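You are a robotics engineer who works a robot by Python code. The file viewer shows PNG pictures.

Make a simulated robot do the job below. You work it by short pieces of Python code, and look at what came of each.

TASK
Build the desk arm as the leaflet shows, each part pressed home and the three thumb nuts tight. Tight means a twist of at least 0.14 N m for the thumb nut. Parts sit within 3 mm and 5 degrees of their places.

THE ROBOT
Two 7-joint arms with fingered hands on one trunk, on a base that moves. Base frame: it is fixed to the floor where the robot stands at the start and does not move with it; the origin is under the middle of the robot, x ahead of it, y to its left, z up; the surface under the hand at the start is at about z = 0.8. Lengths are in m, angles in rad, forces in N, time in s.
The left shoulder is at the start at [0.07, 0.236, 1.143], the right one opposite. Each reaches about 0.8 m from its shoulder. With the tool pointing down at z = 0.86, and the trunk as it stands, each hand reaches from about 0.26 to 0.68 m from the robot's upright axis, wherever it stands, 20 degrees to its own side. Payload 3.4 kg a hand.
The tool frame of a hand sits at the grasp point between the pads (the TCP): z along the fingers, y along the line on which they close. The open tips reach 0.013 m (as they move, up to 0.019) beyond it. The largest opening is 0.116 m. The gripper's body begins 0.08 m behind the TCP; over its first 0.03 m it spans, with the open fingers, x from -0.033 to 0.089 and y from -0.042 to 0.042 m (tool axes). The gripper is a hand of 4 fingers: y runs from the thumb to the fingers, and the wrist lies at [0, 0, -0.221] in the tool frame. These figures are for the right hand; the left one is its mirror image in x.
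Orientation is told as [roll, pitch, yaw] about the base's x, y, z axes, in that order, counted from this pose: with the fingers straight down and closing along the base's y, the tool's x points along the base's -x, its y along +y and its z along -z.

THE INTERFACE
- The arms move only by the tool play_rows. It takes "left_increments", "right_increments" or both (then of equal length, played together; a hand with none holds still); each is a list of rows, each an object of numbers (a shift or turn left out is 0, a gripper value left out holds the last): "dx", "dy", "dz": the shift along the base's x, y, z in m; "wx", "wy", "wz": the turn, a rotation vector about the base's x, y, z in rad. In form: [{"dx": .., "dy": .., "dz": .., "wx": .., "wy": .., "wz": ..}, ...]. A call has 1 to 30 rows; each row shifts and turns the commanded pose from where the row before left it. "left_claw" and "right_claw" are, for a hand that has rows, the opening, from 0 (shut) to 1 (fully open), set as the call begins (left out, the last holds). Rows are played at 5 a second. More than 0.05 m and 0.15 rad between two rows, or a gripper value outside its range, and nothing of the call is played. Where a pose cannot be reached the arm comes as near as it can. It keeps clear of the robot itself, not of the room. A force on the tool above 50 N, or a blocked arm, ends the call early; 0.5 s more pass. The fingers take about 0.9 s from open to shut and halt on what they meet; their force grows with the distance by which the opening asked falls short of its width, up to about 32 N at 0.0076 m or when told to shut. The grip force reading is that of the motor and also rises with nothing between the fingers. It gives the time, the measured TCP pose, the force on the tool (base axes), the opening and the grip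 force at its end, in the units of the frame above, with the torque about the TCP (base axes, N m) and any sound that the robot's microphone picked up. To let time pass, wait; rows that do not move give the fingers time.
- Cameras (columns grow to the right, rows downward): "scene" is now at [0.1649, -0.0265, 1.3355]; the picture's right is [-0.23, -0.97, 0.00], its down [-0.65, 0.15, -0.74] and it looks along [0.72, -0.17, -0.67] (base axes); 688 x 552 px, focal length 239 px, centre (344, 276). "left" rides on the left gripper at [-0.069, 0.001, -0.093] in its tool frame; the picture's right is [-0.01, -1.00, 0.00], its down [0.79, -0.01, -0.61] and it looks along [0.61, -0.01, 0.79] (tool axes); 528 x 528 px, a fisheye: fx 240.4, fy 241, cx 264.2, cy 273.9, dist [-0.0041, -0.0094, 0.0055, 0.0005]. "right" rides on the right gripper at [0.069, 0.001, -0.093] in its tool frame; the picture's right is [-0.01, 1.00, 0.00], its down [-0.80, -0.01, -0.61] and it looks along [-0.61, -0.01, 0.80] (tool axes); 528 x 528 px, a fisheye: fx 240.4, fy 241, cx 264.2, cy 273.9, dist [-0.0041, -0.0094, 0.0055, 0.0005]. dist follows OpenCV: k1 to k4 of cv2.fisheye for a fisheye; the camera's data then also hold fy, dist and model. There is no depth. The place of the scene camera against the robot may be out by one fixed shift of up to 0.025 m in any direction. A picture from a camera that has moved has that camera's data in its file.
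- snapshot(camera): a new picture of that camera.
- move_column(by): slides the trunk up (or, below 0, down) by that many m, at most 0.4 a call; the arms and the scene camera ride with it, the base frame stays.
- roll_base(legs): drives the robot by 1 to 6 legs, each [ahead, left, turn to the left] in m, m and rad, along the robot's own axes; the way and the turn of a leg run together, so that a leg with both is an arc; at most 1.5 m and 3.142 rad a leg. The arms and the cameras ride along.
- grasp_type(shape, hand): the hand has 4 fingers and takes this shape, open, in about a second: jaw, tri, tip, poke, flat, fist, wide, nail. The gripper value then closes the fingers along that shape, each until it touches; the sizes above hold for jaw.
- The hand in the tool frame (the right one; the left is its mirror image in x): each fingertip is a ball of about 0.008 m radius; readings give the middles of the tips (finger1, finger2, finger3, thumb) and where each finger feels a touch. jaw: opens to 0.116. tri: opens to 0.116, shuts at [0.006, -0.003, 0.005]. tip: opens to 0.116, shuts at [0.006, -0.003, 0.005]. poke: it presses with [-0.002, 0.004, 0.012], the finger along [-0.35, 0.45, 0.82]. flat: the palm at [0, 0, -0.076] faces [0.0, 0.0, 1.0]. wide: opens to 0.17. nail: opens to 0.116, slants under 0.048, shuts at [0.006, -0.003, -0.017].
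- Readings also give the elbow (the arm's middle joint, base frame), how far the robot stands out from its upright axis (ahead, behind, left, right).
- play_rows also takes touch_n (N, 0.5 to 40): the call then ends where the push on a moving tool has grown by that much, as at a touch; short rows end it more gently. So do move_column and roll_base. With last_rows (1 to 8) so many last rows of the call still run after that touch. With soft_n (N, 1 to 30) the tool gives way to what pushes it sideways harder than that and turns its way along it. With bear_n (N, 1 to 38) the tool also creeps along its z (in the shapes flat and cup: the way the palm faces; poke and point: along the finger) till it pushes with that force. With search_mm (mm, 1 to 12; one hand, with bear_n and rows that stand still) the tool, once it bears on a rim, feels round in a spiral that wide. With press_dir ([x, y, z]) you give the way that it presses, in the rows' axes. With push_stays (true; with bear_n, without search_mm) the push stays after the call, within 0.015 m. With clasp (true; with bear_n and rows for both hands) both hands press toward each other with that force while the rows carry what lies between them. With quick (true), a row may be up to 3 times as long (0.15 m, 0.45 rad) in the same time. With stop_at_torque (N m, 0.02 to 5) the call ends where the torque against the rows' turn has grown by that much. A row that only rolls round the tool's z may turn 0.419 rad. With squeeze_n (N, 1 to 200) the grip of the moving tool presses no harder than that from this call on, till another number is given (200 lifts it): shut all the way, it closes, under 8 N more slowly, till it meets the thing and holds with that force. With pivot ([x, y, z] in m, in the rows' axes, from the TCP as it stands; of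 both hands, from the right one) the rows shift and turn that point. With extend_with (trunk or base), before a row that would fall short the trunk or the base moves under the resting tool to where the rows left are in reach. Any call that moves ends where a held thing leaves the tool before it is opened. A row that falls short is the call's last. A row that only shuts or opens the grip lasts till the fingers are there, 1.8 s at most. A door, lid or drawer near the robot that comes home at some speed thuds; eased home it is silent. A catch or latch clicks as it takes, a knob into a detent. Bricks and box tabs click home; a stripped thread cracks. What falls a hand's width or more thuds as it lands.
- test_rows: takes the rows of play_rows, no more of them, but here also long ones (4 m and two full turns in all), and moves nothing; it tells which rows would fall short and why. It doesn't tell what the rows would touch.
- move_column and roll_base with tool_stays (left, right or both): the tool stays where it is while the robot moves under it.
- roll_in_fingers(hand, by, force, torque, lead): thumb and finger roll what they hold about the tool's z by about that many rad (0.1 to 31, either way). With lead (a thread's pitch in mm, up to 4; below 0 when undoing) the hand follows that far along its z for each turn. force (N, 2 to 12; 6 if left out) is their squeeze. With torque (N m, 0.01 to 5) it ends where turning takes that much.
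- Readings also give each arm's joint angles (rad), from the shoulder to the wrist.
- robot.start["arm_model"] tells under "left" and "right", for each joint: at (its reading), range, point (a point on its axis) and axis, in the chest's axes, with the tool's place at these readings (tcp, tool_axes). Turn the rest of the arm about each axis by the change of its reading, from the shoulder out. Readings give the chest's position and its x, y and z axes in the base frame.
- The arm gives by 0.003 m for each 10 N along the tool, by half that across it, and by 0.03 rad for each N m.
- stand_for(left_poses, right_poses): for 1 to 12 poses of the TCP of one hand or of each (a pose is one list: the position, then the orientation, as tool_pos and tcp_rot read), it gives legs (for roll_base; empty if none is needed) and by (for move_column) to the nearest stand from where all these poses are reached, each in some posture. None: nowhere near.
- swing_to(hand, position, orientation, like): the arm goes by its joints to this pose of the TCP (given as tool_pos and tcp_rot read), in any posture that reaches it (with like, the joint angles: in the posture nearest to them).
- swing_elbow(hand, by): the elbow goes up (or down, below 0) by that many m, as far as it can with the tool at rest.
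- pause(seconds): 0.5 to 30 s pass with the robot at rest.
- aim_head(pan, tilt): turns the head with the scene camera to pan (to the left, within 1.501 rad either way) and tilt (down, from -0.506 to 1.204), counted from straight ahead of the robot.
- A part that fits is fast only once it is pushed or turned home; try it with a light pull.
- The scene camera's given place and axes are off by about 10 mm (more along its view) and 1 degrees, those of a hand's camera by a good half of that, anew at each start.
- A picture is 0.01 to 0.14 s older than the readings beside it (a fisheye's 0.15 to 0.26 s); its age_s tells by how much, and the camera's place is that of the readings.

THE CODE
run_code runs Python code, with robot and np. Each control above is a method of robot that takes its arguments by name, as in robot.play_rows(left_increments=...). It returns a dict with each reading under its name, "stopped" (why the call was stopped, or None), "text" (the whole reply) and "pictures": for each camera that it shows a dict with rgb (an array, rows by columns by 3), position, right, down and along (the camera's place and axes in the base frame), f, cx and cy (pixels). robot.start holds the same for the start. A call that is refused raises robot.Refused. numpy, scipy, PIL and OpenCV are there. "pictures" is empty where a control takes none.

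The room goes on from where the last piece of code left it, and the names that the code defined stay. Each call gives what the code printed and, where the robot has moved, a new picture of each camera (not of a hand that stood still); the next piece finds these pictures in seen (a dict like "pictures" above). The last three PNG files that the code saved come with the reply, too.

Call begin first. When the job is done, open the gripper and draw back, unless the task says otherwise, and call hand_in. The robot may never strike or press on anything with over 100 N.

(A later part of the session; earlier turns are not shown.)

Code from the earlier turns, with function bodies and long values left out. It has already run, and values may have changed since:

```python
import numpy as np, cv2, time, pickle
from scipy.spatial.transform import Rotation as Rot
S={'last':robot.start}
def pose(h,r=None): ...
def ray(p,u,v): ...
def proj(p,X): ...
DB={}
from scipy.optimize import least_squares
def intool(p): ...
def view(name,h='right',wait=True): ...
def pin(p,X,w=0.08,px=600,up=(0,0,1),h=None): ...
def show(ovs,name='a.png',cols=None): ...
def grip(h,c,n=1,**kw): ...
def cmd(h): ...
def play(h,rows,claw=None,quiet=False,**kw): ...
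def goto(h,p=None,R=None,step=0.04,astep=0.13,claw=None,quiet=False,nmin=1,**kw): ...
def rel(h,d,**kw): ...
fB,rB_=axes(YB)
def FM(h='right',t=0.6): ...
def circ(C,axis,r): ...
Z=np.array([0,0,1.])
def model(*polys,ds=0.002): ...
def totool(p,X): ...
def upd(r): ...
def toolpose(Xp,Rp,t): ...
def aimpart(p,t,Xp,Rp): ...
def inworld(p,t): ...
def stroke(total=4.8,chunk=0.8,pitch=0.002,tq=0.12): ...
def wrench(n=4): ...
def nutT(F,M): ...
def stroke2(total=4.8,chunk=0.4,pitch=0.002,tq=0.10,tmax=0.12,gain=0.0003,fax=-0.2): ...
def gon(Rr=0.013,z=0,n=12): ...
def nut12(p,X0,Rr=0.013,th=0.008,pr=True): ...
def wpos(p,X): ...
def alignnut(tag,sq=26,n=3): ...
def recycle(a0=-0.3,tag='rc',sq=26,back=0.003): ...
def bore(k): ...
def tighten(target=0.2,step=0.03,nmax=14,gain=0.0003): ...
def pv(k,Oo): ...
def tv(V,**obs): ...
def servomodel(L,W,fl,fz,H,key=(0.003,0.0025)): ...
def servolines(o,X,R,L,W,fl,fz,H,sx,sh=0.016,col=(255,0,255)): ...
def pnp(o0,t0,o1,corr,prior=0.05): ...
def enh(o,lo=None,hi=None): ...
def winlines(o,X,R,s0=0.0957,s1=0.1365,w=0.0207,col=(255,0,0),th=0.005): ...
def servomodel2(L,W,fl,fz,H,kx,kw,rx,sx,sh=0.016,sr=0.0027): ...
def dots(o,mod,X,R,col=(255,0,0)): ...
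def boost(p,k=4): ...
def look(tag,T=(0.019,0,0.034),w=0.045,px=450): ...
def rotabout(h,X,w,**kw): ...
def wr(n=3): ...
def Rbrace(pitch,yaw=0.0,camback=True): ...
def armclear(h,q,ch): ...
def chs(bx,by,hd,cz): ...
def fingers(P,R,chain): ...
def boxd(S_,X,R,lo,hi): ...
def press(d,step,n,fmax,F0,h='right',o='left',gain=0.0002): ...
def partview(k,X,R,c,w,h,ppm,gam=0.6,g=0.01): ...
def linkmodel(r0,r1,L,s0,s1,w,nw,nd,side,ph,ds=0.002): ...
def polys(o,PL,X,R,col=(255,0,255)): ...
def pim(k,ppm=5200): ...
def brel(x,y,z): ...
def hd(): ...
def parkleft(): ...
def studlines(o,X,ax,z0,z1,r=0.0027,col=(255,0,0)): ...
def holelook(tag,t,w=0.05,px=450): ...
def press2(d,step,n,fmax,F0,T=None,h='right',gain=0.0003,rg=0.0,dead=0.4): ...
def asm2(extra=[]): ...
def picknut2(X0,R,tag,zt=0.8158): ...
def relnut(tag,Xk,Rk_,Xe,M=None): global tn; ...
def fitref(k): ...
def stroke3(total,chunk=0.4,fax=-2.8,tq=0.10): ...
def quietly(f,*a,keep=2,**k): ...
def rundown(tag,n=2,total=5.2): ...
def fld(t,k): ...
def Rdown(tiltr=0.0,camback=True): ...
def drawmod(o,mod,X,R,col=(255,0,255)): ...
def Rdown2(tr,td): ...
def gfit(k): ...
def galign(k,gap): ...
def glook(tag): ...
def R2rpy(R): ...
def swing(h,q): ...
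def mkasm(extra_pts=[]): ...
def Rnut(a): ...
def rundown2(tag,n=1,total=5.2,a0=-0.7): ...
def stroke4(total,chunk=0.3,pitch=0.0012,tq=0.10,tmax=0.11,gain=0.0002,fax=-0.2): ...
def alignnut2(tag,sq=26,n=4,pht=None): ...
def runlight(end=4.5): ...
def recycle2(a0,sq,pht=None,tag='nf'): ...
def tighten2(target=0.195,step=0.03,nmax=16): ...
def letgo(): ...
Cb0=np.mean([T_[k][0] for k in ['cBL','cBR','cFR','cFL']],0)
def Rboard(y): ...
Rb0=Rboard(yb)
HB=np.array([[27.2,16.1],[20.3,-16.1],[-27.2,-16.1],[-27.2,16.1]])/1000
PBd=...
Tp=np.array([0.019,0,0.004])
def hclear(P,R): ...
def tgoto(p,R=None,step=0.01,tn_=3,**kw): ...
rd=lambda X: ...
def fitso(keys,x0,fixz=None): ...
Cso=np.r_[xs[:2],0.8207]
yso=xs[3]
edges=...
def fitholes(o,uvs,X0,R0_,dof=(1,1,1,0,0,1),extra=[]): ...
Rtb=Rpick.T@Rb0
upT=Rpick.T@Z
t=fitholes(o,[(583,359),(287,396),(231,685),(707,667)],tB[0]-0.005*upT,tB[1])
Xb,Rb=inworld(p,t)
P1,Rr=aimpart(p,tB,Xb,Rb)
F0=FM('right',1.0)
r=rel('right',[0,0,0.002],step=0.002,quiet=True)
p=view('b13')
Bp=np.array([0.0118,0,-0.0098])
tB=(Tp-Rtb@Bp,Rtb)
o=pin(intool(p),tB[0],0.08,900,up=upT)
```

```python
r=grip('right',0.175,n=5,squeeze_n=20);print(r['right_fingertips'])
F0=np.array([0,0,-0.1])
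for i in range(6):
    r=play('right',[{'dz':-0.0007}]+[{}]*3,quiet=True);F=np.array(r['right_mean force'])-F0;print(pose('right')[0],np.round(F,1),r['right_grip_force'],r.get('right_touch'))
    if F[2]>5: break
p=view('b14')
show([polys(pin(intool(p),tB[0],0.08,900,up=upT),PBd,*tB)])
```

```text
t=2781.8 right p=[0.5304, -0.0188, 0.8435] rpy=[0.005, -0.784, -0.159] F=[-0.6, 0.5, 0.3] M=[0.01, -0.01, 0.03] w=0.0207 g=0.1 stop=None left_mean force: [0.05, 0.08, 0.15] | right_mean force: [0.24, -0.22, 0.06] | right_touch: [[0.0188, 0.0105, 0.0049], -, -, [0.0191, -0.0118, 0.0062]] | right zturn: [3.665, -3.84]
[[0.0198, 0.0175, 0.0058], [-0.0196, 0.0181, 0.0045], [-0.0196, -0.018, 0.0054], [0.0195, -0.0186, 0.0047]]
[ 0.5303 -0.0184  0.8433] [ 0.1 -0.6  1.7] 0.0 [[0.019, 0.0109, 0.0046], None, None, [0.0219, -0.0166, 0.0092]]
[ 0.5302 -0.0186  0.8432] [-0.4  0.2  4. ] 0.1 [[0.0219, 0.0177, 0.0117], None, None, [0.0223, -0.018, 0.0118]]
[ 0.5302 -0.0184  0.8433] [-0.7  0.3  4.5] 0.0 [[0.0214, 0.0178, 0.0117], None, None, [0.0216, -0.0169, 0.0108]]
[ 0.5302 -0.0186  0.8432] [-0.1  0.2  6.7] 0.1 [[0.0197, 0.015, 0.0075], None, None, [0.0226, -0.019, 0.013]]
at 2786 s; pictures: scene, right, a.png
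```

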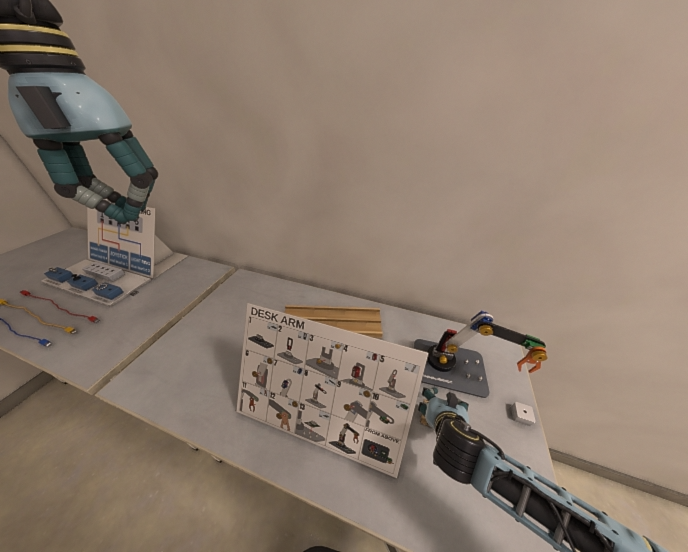

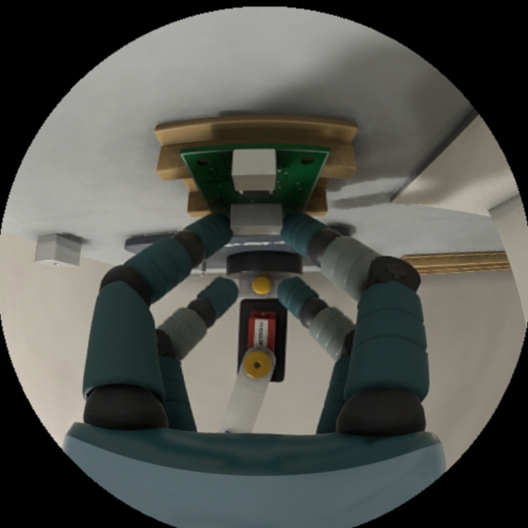

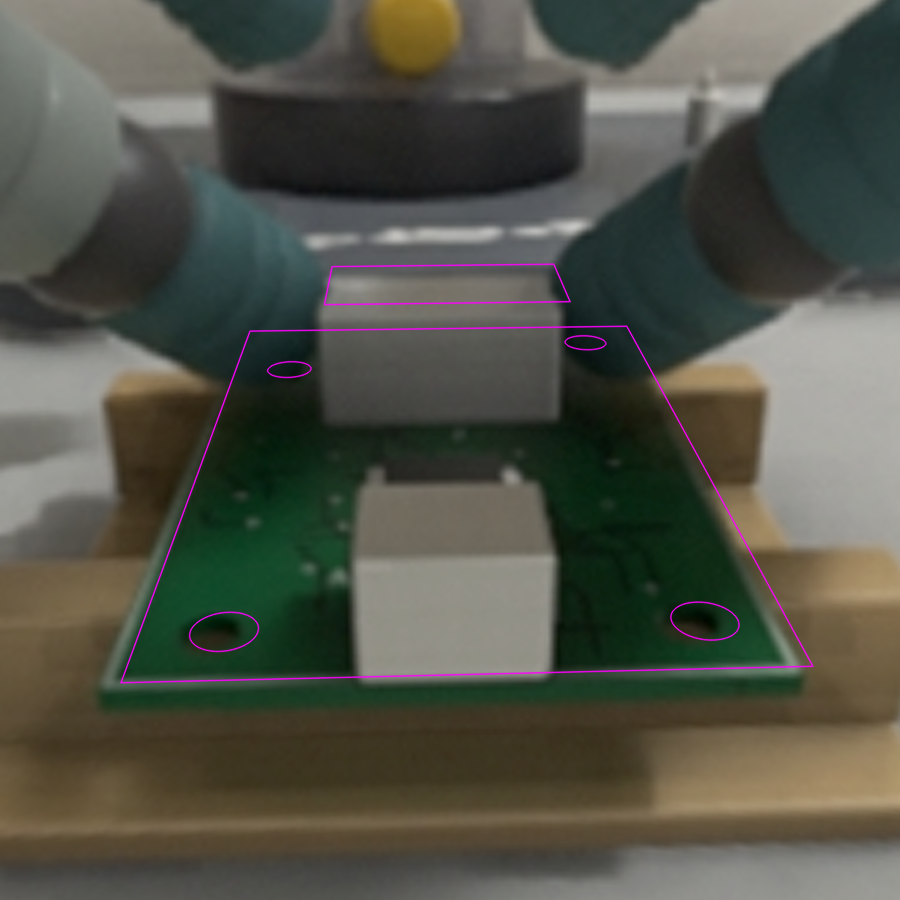

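```python
r=grip('right',0.0,n=7,squeeze_n=18);print(r['right_fingertips'])
view('b15')
r=rel('right',[0,0,0.009],step=0.002)
view('b16')
r=upd(robot.pause(seconds=8));print(r['right_gripper_width'],r['right_grip_force'],r.get('right_touch'),r['right_fingertips'])
view('b17')
show([polys(pin(intool(DB[k]),tB[0],0.08,660,up=upT),PBd,*tB) for k in ['b15','b16','b17']])
```

```text
t=2787.6 right p=[0.5296, -0.019, 0.8435] rpy=[0.007, -0.785, -0.159] F=[-0.5, -1.2, 4.7] M=[0.02, 0.06, 0.0] w=0.0132 g=18.0 stop=None left_mean force: [0.34, 0.04, 0.08] | right_mean force: [0.09, -0.54, 6.2] | right_touch: [[0.019, 0.0128, 0.0055], -, -, [0.0185, -0.0103, 0.0039]] | right zturn: [3.665, -3.84]
[[0.0196, 0.0176, 0.0043], [-0.0191, 0.0044, 0.0042], [-0.0196, -0.0053, 0.0033], [0.0177, -0.0152, 0.0033]]
t=2789.4 right p=[0.5311, -0.0186, 0.849] rpy=[0.005, -0.786, -0.159] F=[-0.8, 0.4, 0.6] M=[-0.01, -0.03, -0.01] w=0.0131 g=7.5 stop=None right_touch: [[0.0188, 0.012, 0.0034], -, -, [0.019, -0.0103, 0.0039]] | right zturn: [3.665, -3.84]
0.0124 8.1 [[0.0187, 0.0118, 0.0037], None, None, [0.0187, -0.011, 0.0049]] [[0.0196, 0.0176, 0.0043], [-0.0188, 0.0061, 0.0043], [-0.0196, -0.0053, 0.0033], [0.0202, -0.0154, 0.0039]]
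at 2798 s; pictures: scene, right, a.png
```

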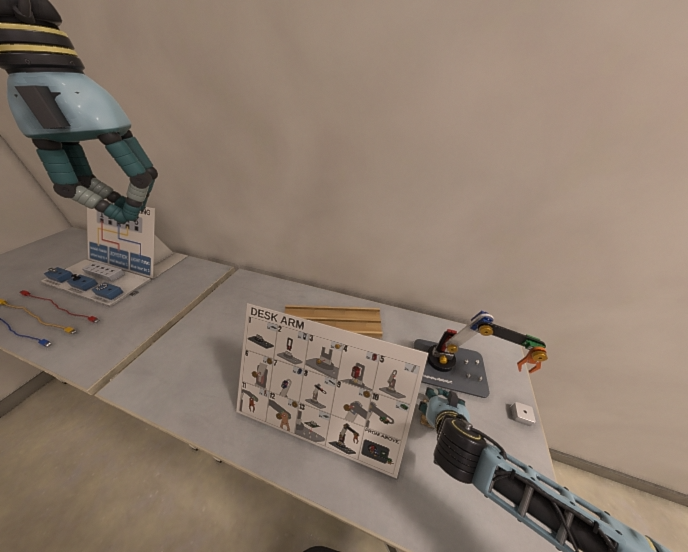

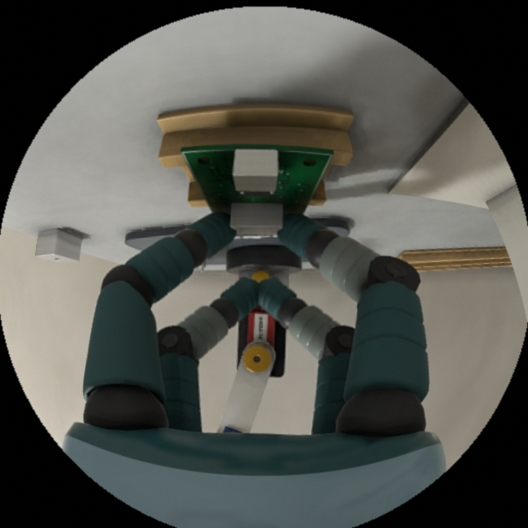

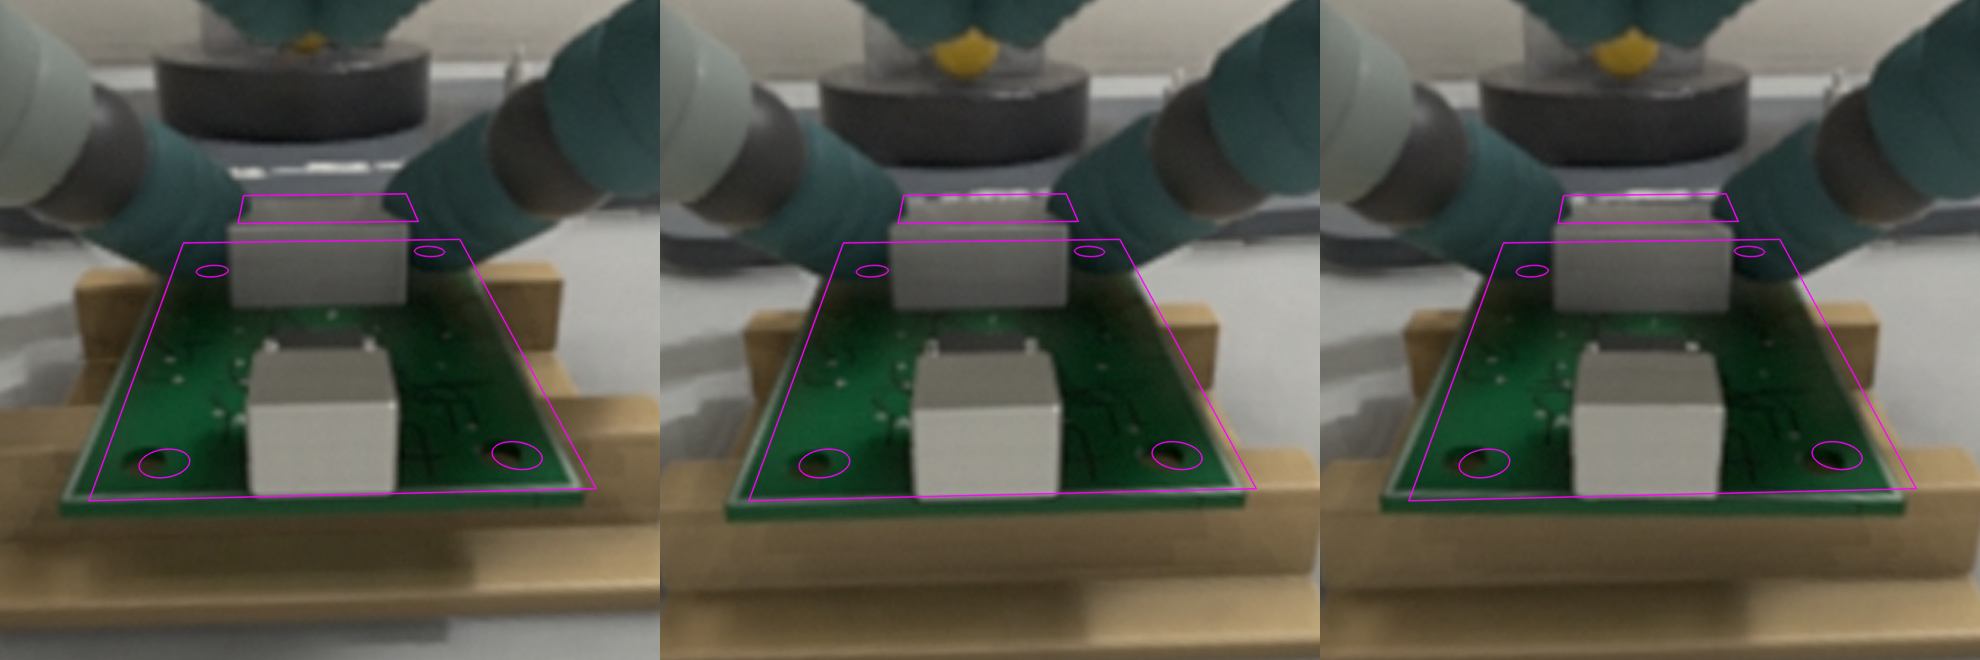

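```python
r=upd(robot.pause(seconds=15));print(r['right_gripper_width'],r['right_grip_force'],r.get('right_touch'),r['right_fingertips'])
view('b18')
show([pin(intool(DB[k]),tB[0],0.08,900,up=upT).grid(0.005) for k in ['b17','b18']])
```

```text
0.0112 7.9 [[0.0189, 0.0118, 0.0031], None, None, [0.0178, -0.0105, 0.0046]] [[0.0196, 0.0176, 0.0043], [-0.0188, 0.0061, 0.0043], [-0.0196, -0.0053, 0.0033], [0.018, -0.0161, 0.0044]]
at 2814 s; pictures: scene, a.png
```

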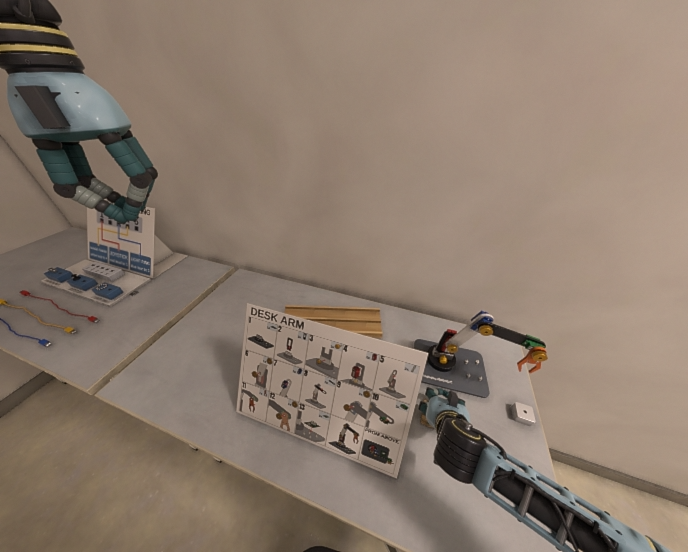

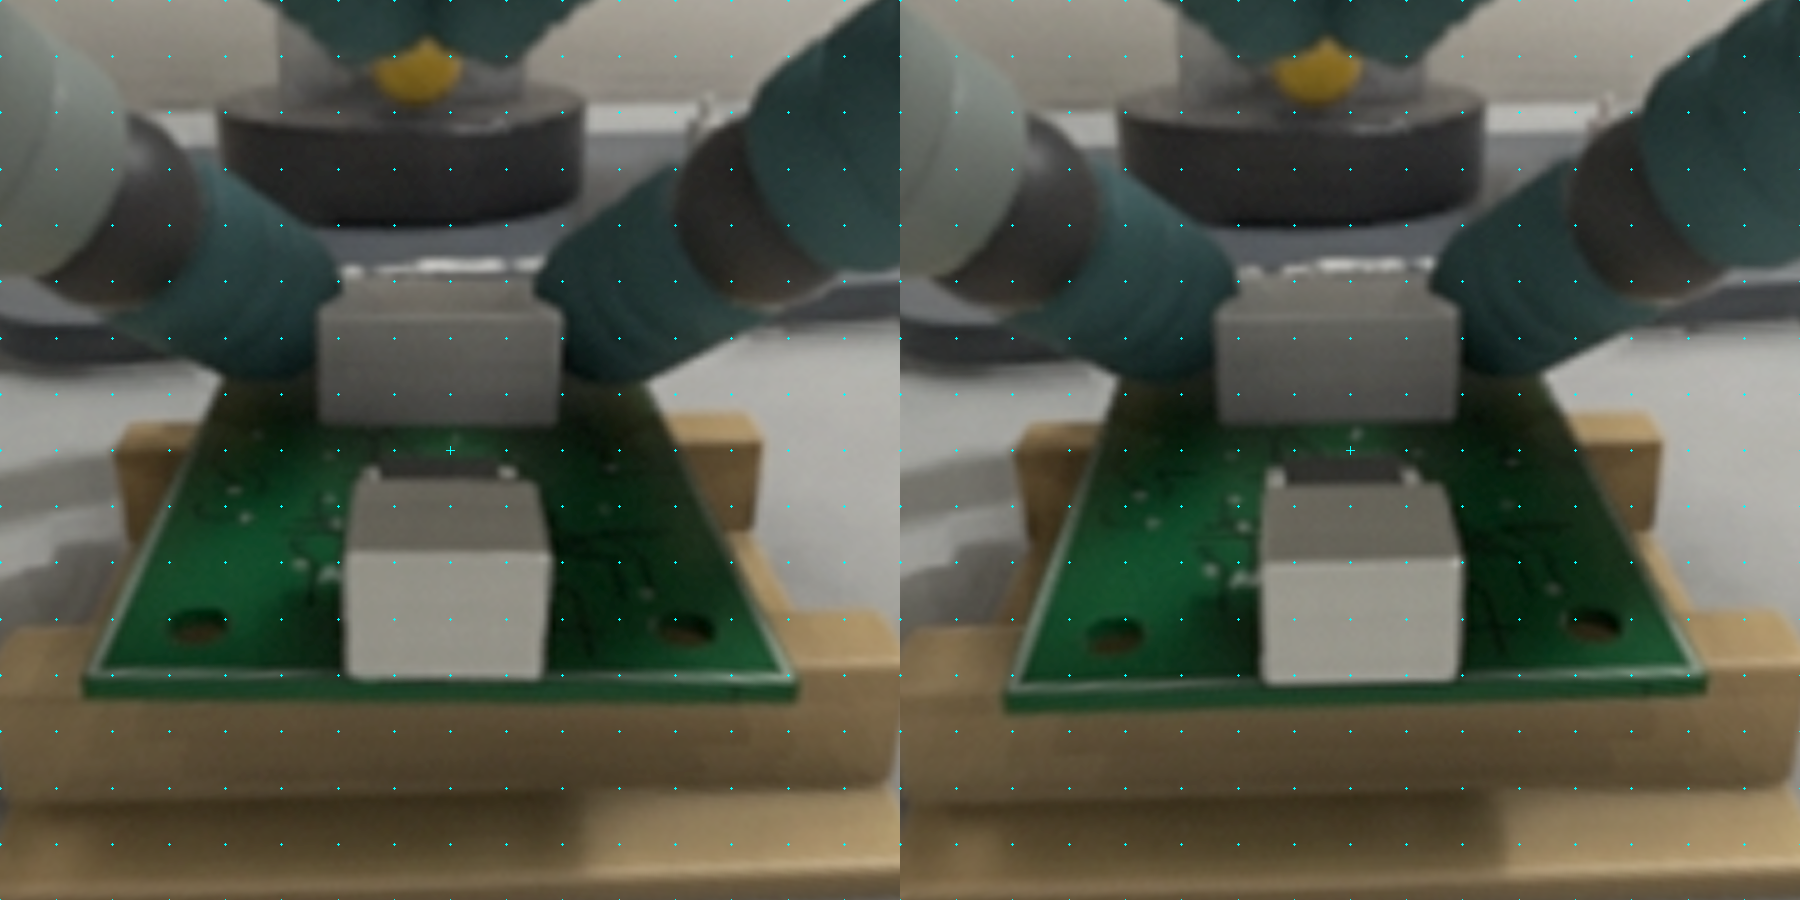

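```python
o4=pin(DB['b4'],Cb0,0.08,900);Xb4,Rb4=fitholes(o4,[(600,294),(293,333),(241,668),(701,655)],Cb0,Rb0)
def bp(uv,z=0):
    o_,d_=ray(*o4.uv(*uv));o_=Rb4.T@(o_-Xb4);d_=Rb4.T@d_;return o_+d_*(z-o_[2])/d_[2]
def bpx(uv,x):
    o_,d_=ray(*o4.uv(*uv));o_=Rb4.T@(o_-Xb4);d_=Rb4.T@d_;return o_+d_*(x-o_[0])/d_[0]
BP={'hFL':np.r_[HB[2],0],'hFR':np.r_[HB[3],0],'wFL':bp((151,724)),'wFR':bp((796,711)),'kbL':bp((336,403)),'kbR':bp((577,399)),'ubL':bp((385,723)),'ubR':bp((566,719))}
BP['ktL']=bpx((329,297),BP['kbL'][0]);BP['ktR']=bpx((580,294),BP['kbR'][0]);BP['utL']=bpx((378,625),BP['ubL'][0]);BP['utR']=bpx((573,620),BP['ubR'][0])
for k,v in BP.items(): print(k,np.round(v*1000,1))
def fitb(o,obs,t0):
    p=o.p;P=np.array([BP[k] for k in obs]);U=np.array([o.uv(*uv)[1:] for uv in obs.values()])
    ps=lambda x:(t0[0]+t0[1]@x[:3],t0[1]@Rot.from_rotvec(x[3:]).as_matrix())
    s=least_squares(lambda x:(proj(p,ps(x)[0]+P@ps(x)[1].T)-U).ravel(),np.zeros(6),x_scale=[1e-3]*3+[1e-2]*3)
    print('fit mm',np.round(s.x[:3]*1000,2),'deg',np.round(np.degrees(s.x[3:]),2),'rms',round(float(np.sqrt((s.fun**2).mean())),2));return ps(s.x)
tB0=tB
o=pin(intool(DB['b18']),tB0[0],0.08,900,up=upT)
tB=fitb(o,dict(hFL=(214,636),hFR=(694,624),wFL=(111,689),wFR=(800,671),kbL=(319,422),kbR=(557,419),ubL=(362,683),ubR=(558,679),ktL=(316,316),ktR=(559,313),utL=(360,563),utR=(564,559)),tB0)
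r=rel('right',[0,0,0.018],step=0.006,quiet=True)
Rbs=Rboard(yso);Xseat=Cso+[0,0,0.0016]
P1,R1=toolpose(Xseat+[0,0,0.022]-0.135*fB,Rbs,tB)
tgoto(cmd('right')[0]+[0,-0.04,0.0],step=0.02)
tgoto(P1,R1,step=0.02)
P1,R1=toolpose(Xseat+[0,0,0.016]-0.05*fB,Rbs,tB)
tgoto(P1,R1)
p=view('b19');print(S['last']['right_grip_force'],S['last'].get('right_touch'))
show([polys(pin(intool(p),tB0[0],0.08,900,up=upT),PBd,*tB)])
```

```text
fit [-0.3  0.7 -1.1  1. ] rms 0.26
hFL [-27.2 -16.1   0. ]
hFR [-27.2  16.1   0. ]
wFL [-32.3 -21.6  -0. ]
wFR [-32.5  21.5   0. ]
kbL [  6.7 -11.1   0. ]
kbR [ 6.7 11.3  0. ]
ubL [-32.7  -6.1   0. ]
ubR [-32.7   6.    0. ]
ktL [  6.7 -11.1 -11. ]
ktR [  6.7  10.9 -11. ]
utL [-32.7  -6.3  -8.9]
utR [-32.7   6.   -8.9]
fit mm [-0.09 -0.84  0.31] deg [ 0.35  0.15 -0.54] rms 0.35
[ 0.0262 -0.1488  0.8675] [-0.8 -0.2 -0.7]  {}
[ 0.0918 -0.1254  0.8708] [0.2 0.  0. ]  {}
[ 0.0903 -0.0382  0.8647] [1.5 0.3 0.8]  {'aH': 0.033}
7.4 [[0.0191, 0.0122, 0.0044], None, None, [0.018, -0.0109, 0.003]]
at 2825 s; pictures: scene, right, a.png
```

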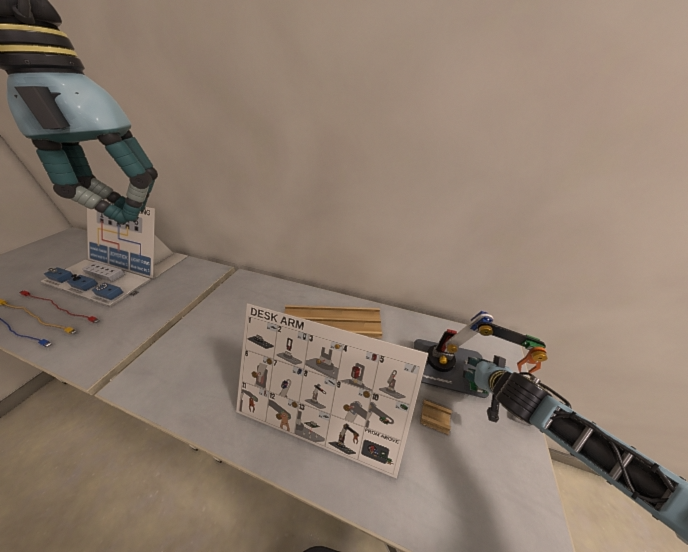

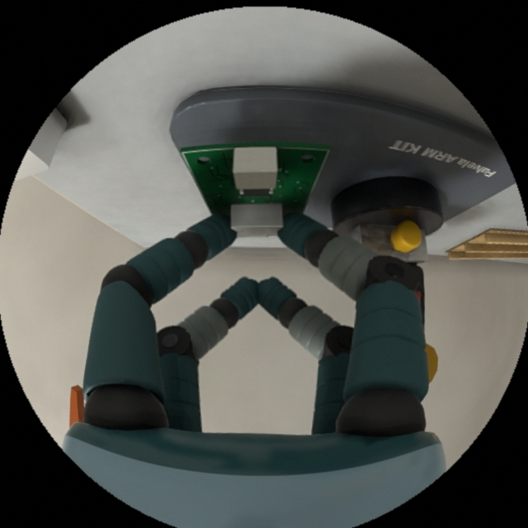

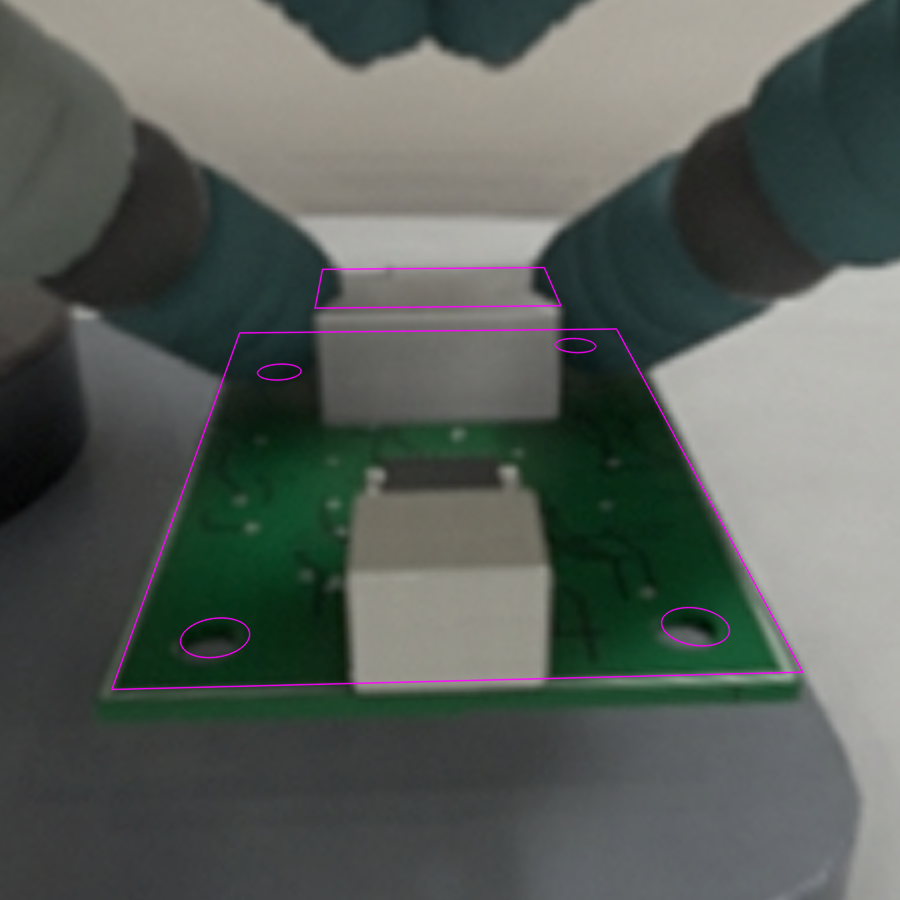

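```python
P1,R1=toolpose(Xseat+[0,0,0.0135],Rbs,tB)
tgoto(P1,R1,step=0.008,tn_=2.5)
p=view('b20')
o=pin(intool(p),tB0[0]-0.008*upT,0.08,1100,up=upT)
o2=polys(pin(intool(p),tB0[0]-0.008*upT,0.08,880,up=upT),PBd,*tB)
for h_ in HB[2:]:
    c=Cso+Rbs@np.r_[h_,0]
    o2.line([totool(p,x) for x in circ(c,[0,0,1],0.004)],(0,255,255));o2.line([totool(p,c),totool(p,c+[0,0,0.006])],(0,255,255))
    c=tB[0]+tB[1]@np.r_[h_,0];o2.line([c,c+tB[1]@[0,0,0.02]],(255,255,0))
show([o,o2])
```

```text
[0.0916 0.0117 0.8624] [-0.1 -0.9  0.4]  {'aF': 0.029, 'aH': 0.012}
at 2828 s; pictures: scene, right
```

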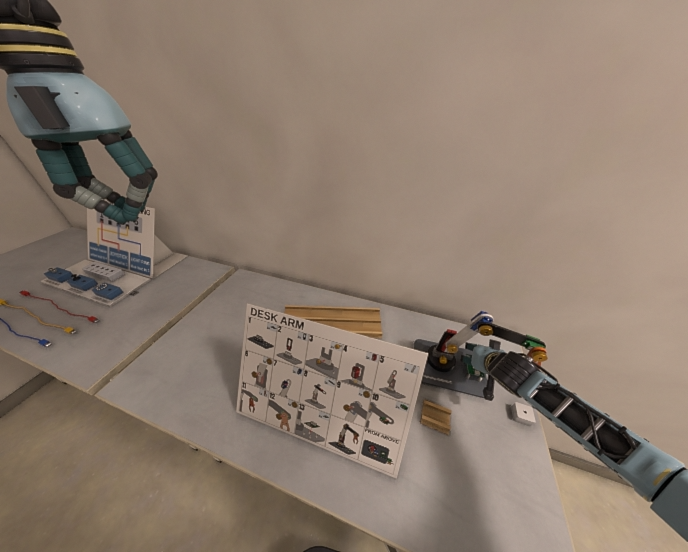

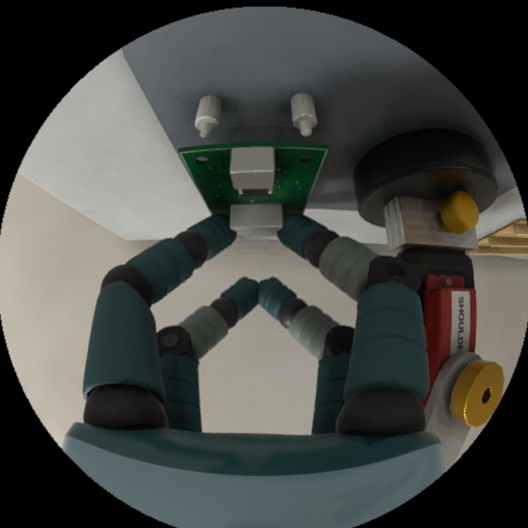

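```python
def boardview(k,c=-0.008):
    p=DB[k]
    o=pin(intool(p),tB0[0]+c*upT-0.02*tB0[1][:,0],0.07,980,up=upT)
    o2=polys(pin(intool(p),tB0[0]+c*upT-0.02*tB0[1][:,0],0.07,980,up=upT),PBd[:5],*tB)
    for h_ in HB[2:]:
        c_=Cso+Rbs@np.r_[h_,0]
        o2.line([totool(p,x) for x in circ(c_,[0,0,1],0.004)],(0,255,255));o2.line([totool(p,c_),totool(p,c_+[0,0,0.006])],(0,255,255))
        c_=tB[0]+tB[1]@np.r_[h_,0];o2.line([c_,c_+tB[1]@[0,0,0.02]],(255,255,0))
    show([o,o2]);return o
o=boardview('b20')
```

```text
at 2828 s; pictures: a.png
```

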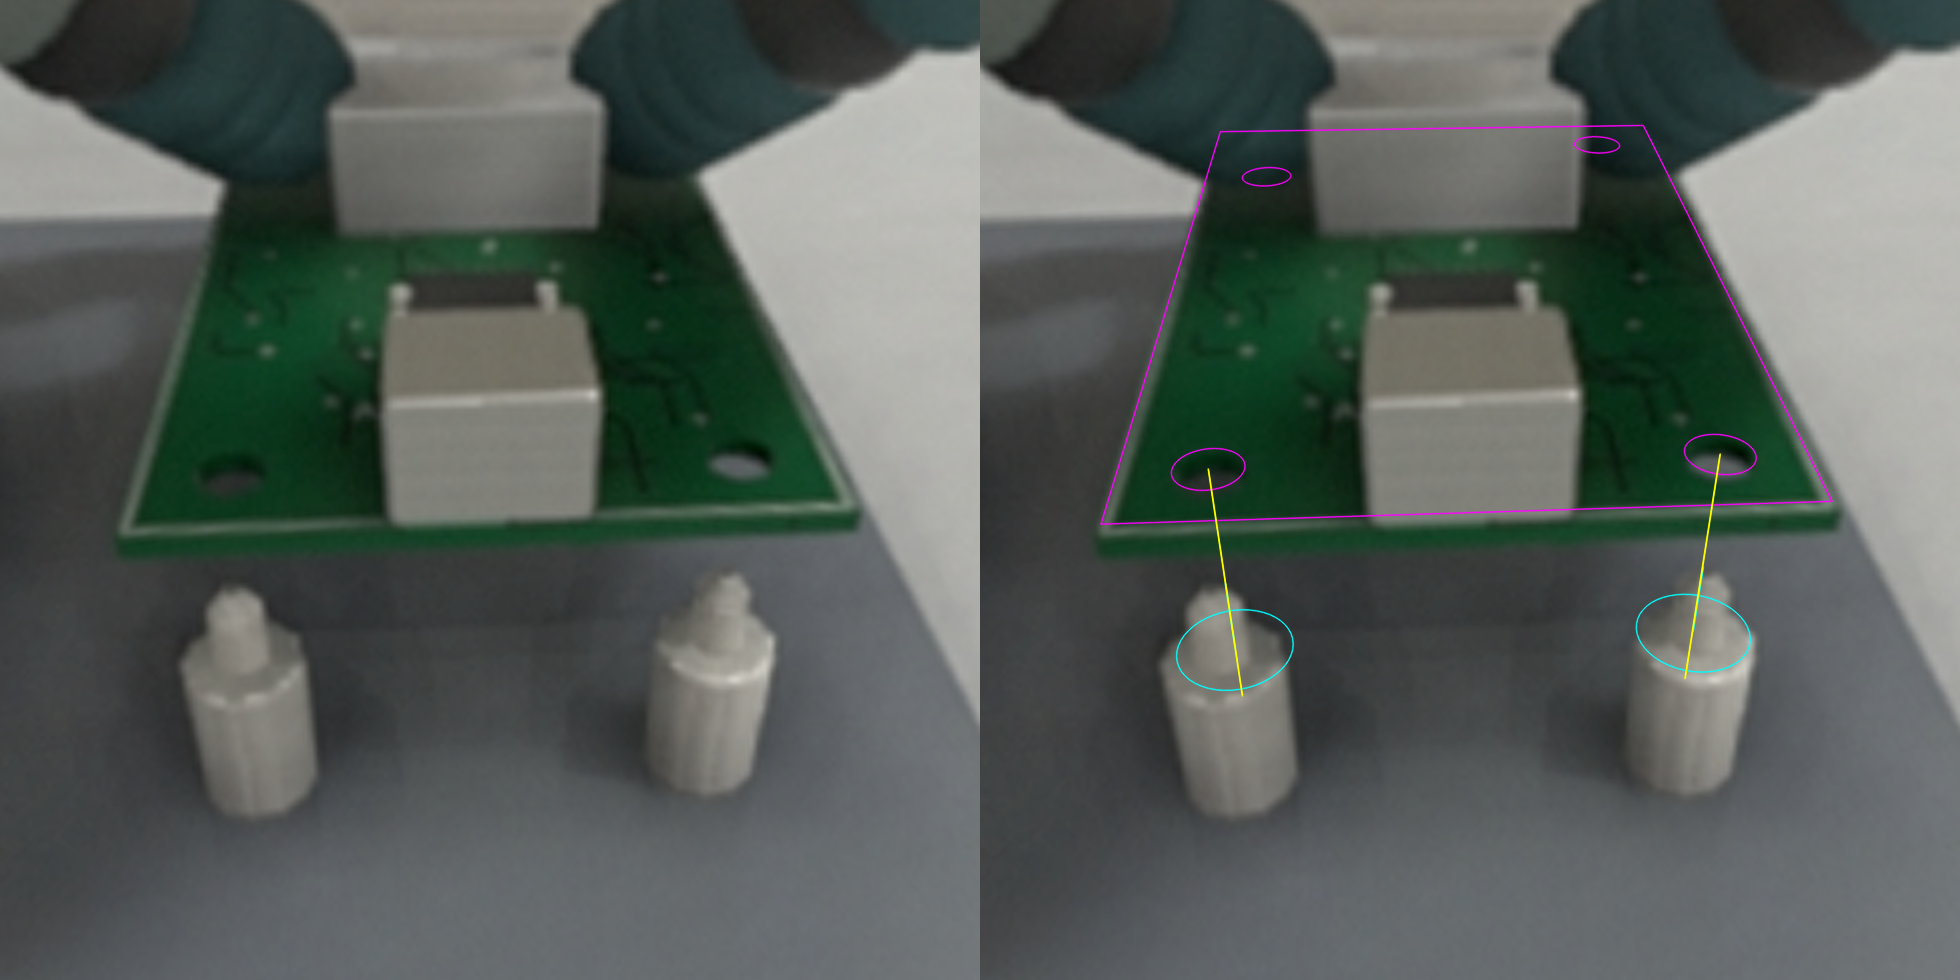

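```python
p=DB['b20']
tB=fitb(o,dict(hFL=(232,474),hFR=(741,459),wFL=(125,531),wFR=(853,505),kbL=(336,234),kbR=(599,230),ubL=(392,524),ubR=(595,517),ktL=(330,110),ktR=(603,104),utL=(384,404),utR=(600,396)),tB)
def fitpegs(o,uvL,uvR,p):
    Rb_t=p['fR'].T@Rbs;U=np.array([o.uv(*uv)[1:] for uv in (uvL,uvR)]);C0=totool(p,Cso)
    s=least_squares(lambda x:(proj(o.p,C0+Rb_t@x+np.c_[HB[2:],[0,0]]@Rb_t.T)-U).ravel(),np.zeros(3),x_scale=1e-3)
    print('pegs shift (back,right,down) mm',np.round(s.x*1000,2),'res',np.round(s.fun,2));return Cso+Rbs@s.x
Cp=fitpegs(o,(242,661),(714,643),p)
Xb,Rb=inworld(p,tB)
fr=np.array([-0.0272,0,0])
print('front holes minus front pegs (back,right,down)',np.round(Rbs.T@(Xb+Rb@fr-Cp-Rbs@fr)*1000,2),'rot',np.round(np.degrees(Rot.from_matrix(Rbs.T@Rb).as_rotvec()),2))
```

```text
fit mm [0.06 0.33 0.04] deg [-0.43  1.13  0.28] rms 0.39
pegs shift (back,right,down) mm [-2.33 -0.51 -1.08] res [-0.    0.04 -0.   -0.04]
front holes minus front pegs (back,right,down) [  2.53   0.68 -13.58] rot [-0.49  0.97  0.34]
at 2828 s; pictures: none, as the robot has not moved
```

```python
Cso=Cp.copy()
P1,R1=aimpart(p,tB,Cso+[0,0,0.0108],Rbs)
tgoto(P1,R1,step=0.002,tn_=2)
p=view('b21');o=boardview('b21')
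```

```text
[0.0904 0.0111 0.8573] [ 0.1 -0.1 -0.3]  {'aF': 0.027, 'aH': 0.013}
at 2830 s; pictures: scene, right, a.png
```

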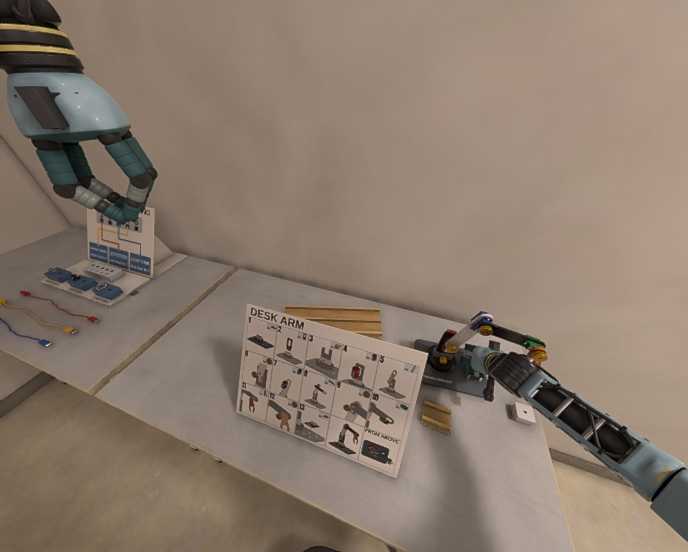

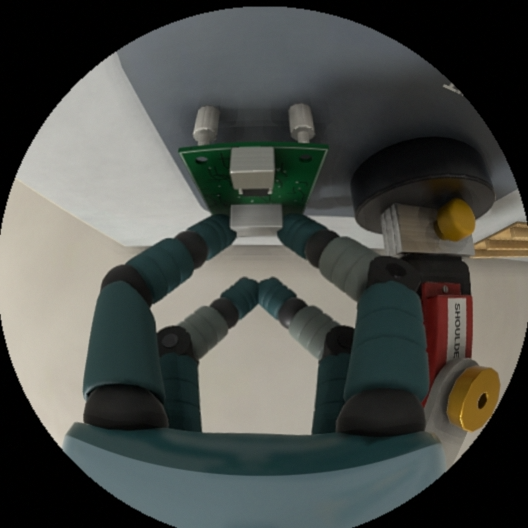

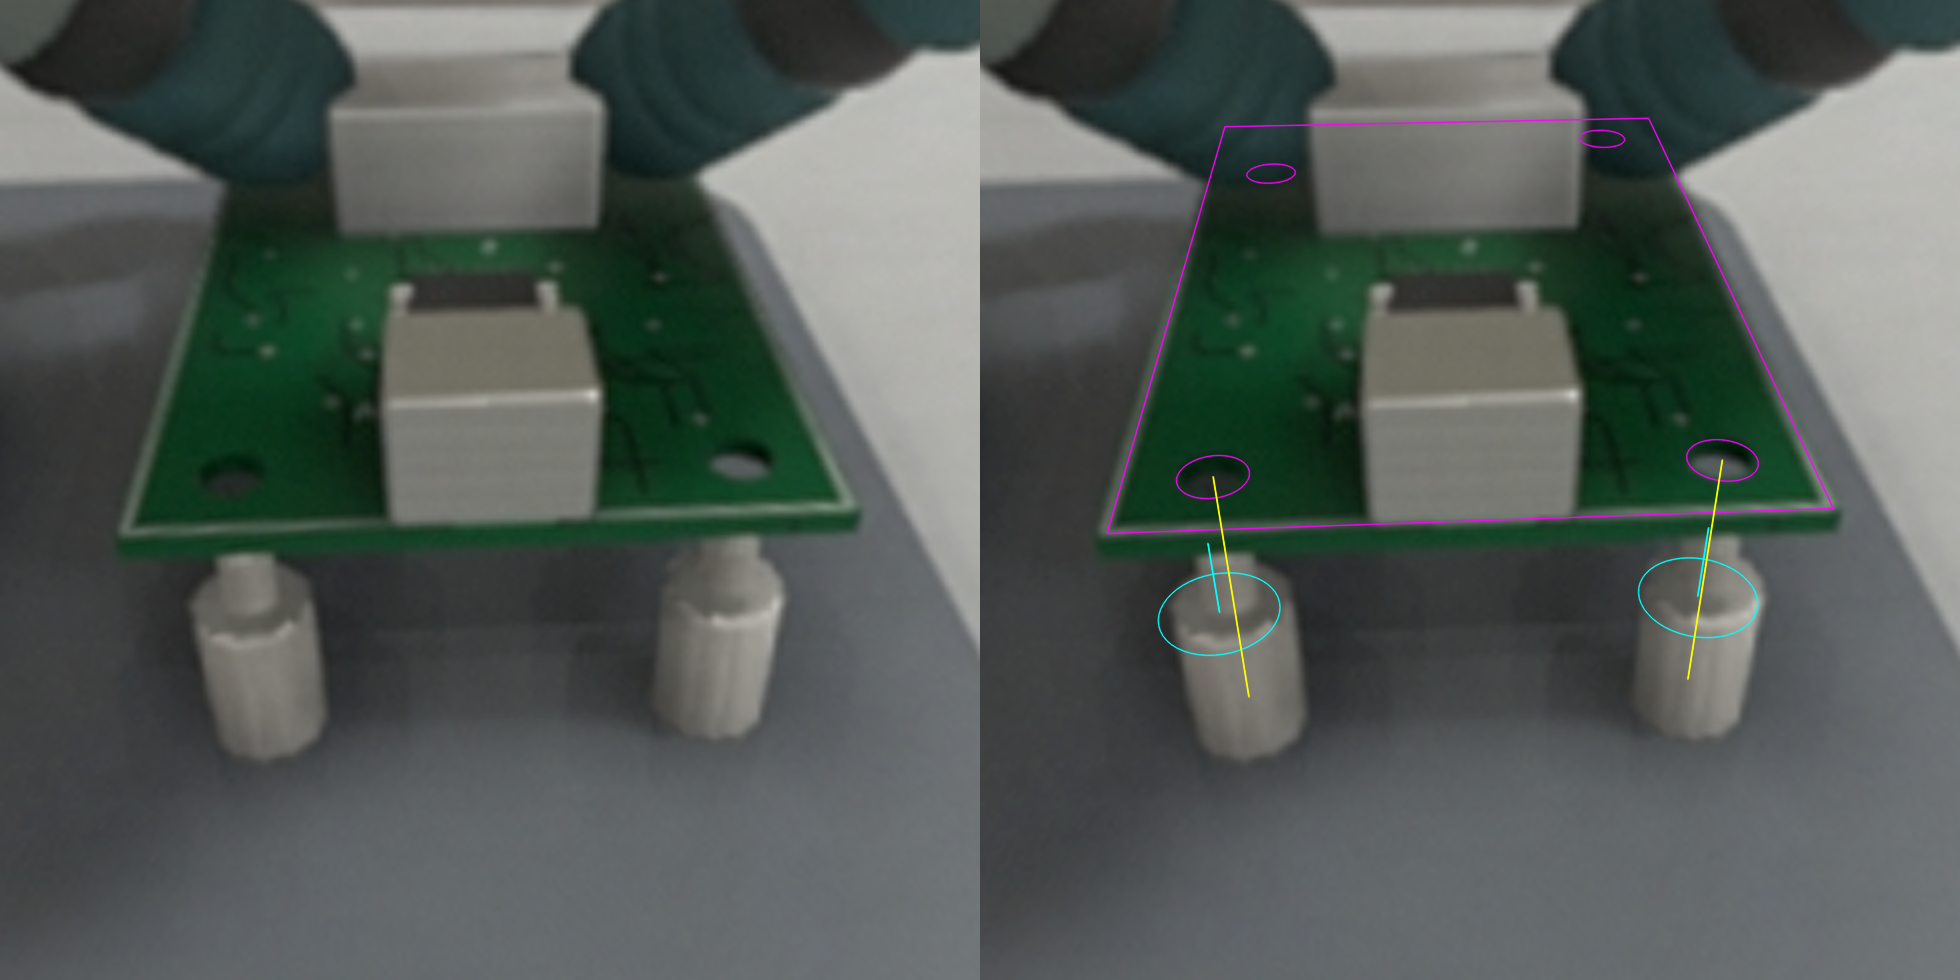

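```python
F0=FM('right',1.0);print(F0)
r=press2(-Z,0.0009,16,6.0,F0,gain=0.0002)
p=view('b22');o=boardview('b22');print(S['last']['right_grip_force'],S['last'].get('right_touch'))
```

```text
[ 0.29  0.07 -0.21]
0 [0.0917 0.0086 0.8576] [ 0.1 -0.3  0.1] M [-0.02  0.02  0.  ] 
1 [0.0901 0.01   0.856 ] [ 0.2 -0.2  0.2] M [-0.01  0.02  0.01] 
2 [0.0899 0.0106 0.8542] [ 0.4 -0.1  0. ] M [ 0.01  0.   -0.02] 
3 [0.0907 0.0088 0.8539] [-0.1 -0.3  0. ] M [-0.    0.01  0.01] 
4 [0.0908 0.0096 0.8536] [ 0.2 -0.1  0.2] M [ 0.02 -0.03  0.01] 
5 [0.091  0.0112 0.8525] [ 0.4 -0.1  0.1] M [0.01 0.01 0.  ] 
6 [0.0909 0.0099 0.852 ] [ 1.  -0.2  0.4] M [ 0.01 -0.02  0.02] 
7 [0.0904 0.0093 0.8505] [ 0.1 -0.2 -0.2] M [-0.01 -0.    0.03] 
8 [0.0897 0.0096 0.8501] [ 0.3 -0.2  0.1] M [ 0.   -0.01  0.05] 
9 [0.0895 0.0096 0.8499] [ 0.6 -0.1  2.1] M [-0.03 -0.01  0.01] 
>>> t 2845.0 heard: snap
10 [0.0896 0.0095 0.8496] [0.7 1.6 4.2] M [ 0.03  0.07 -0.01] 
17.6 [[0.0199, 0.0126, 0.0064], None, None, [0.0191, -0.0114, 0.0036]]
at 2845 s; pictures: scene, right, a.png
```

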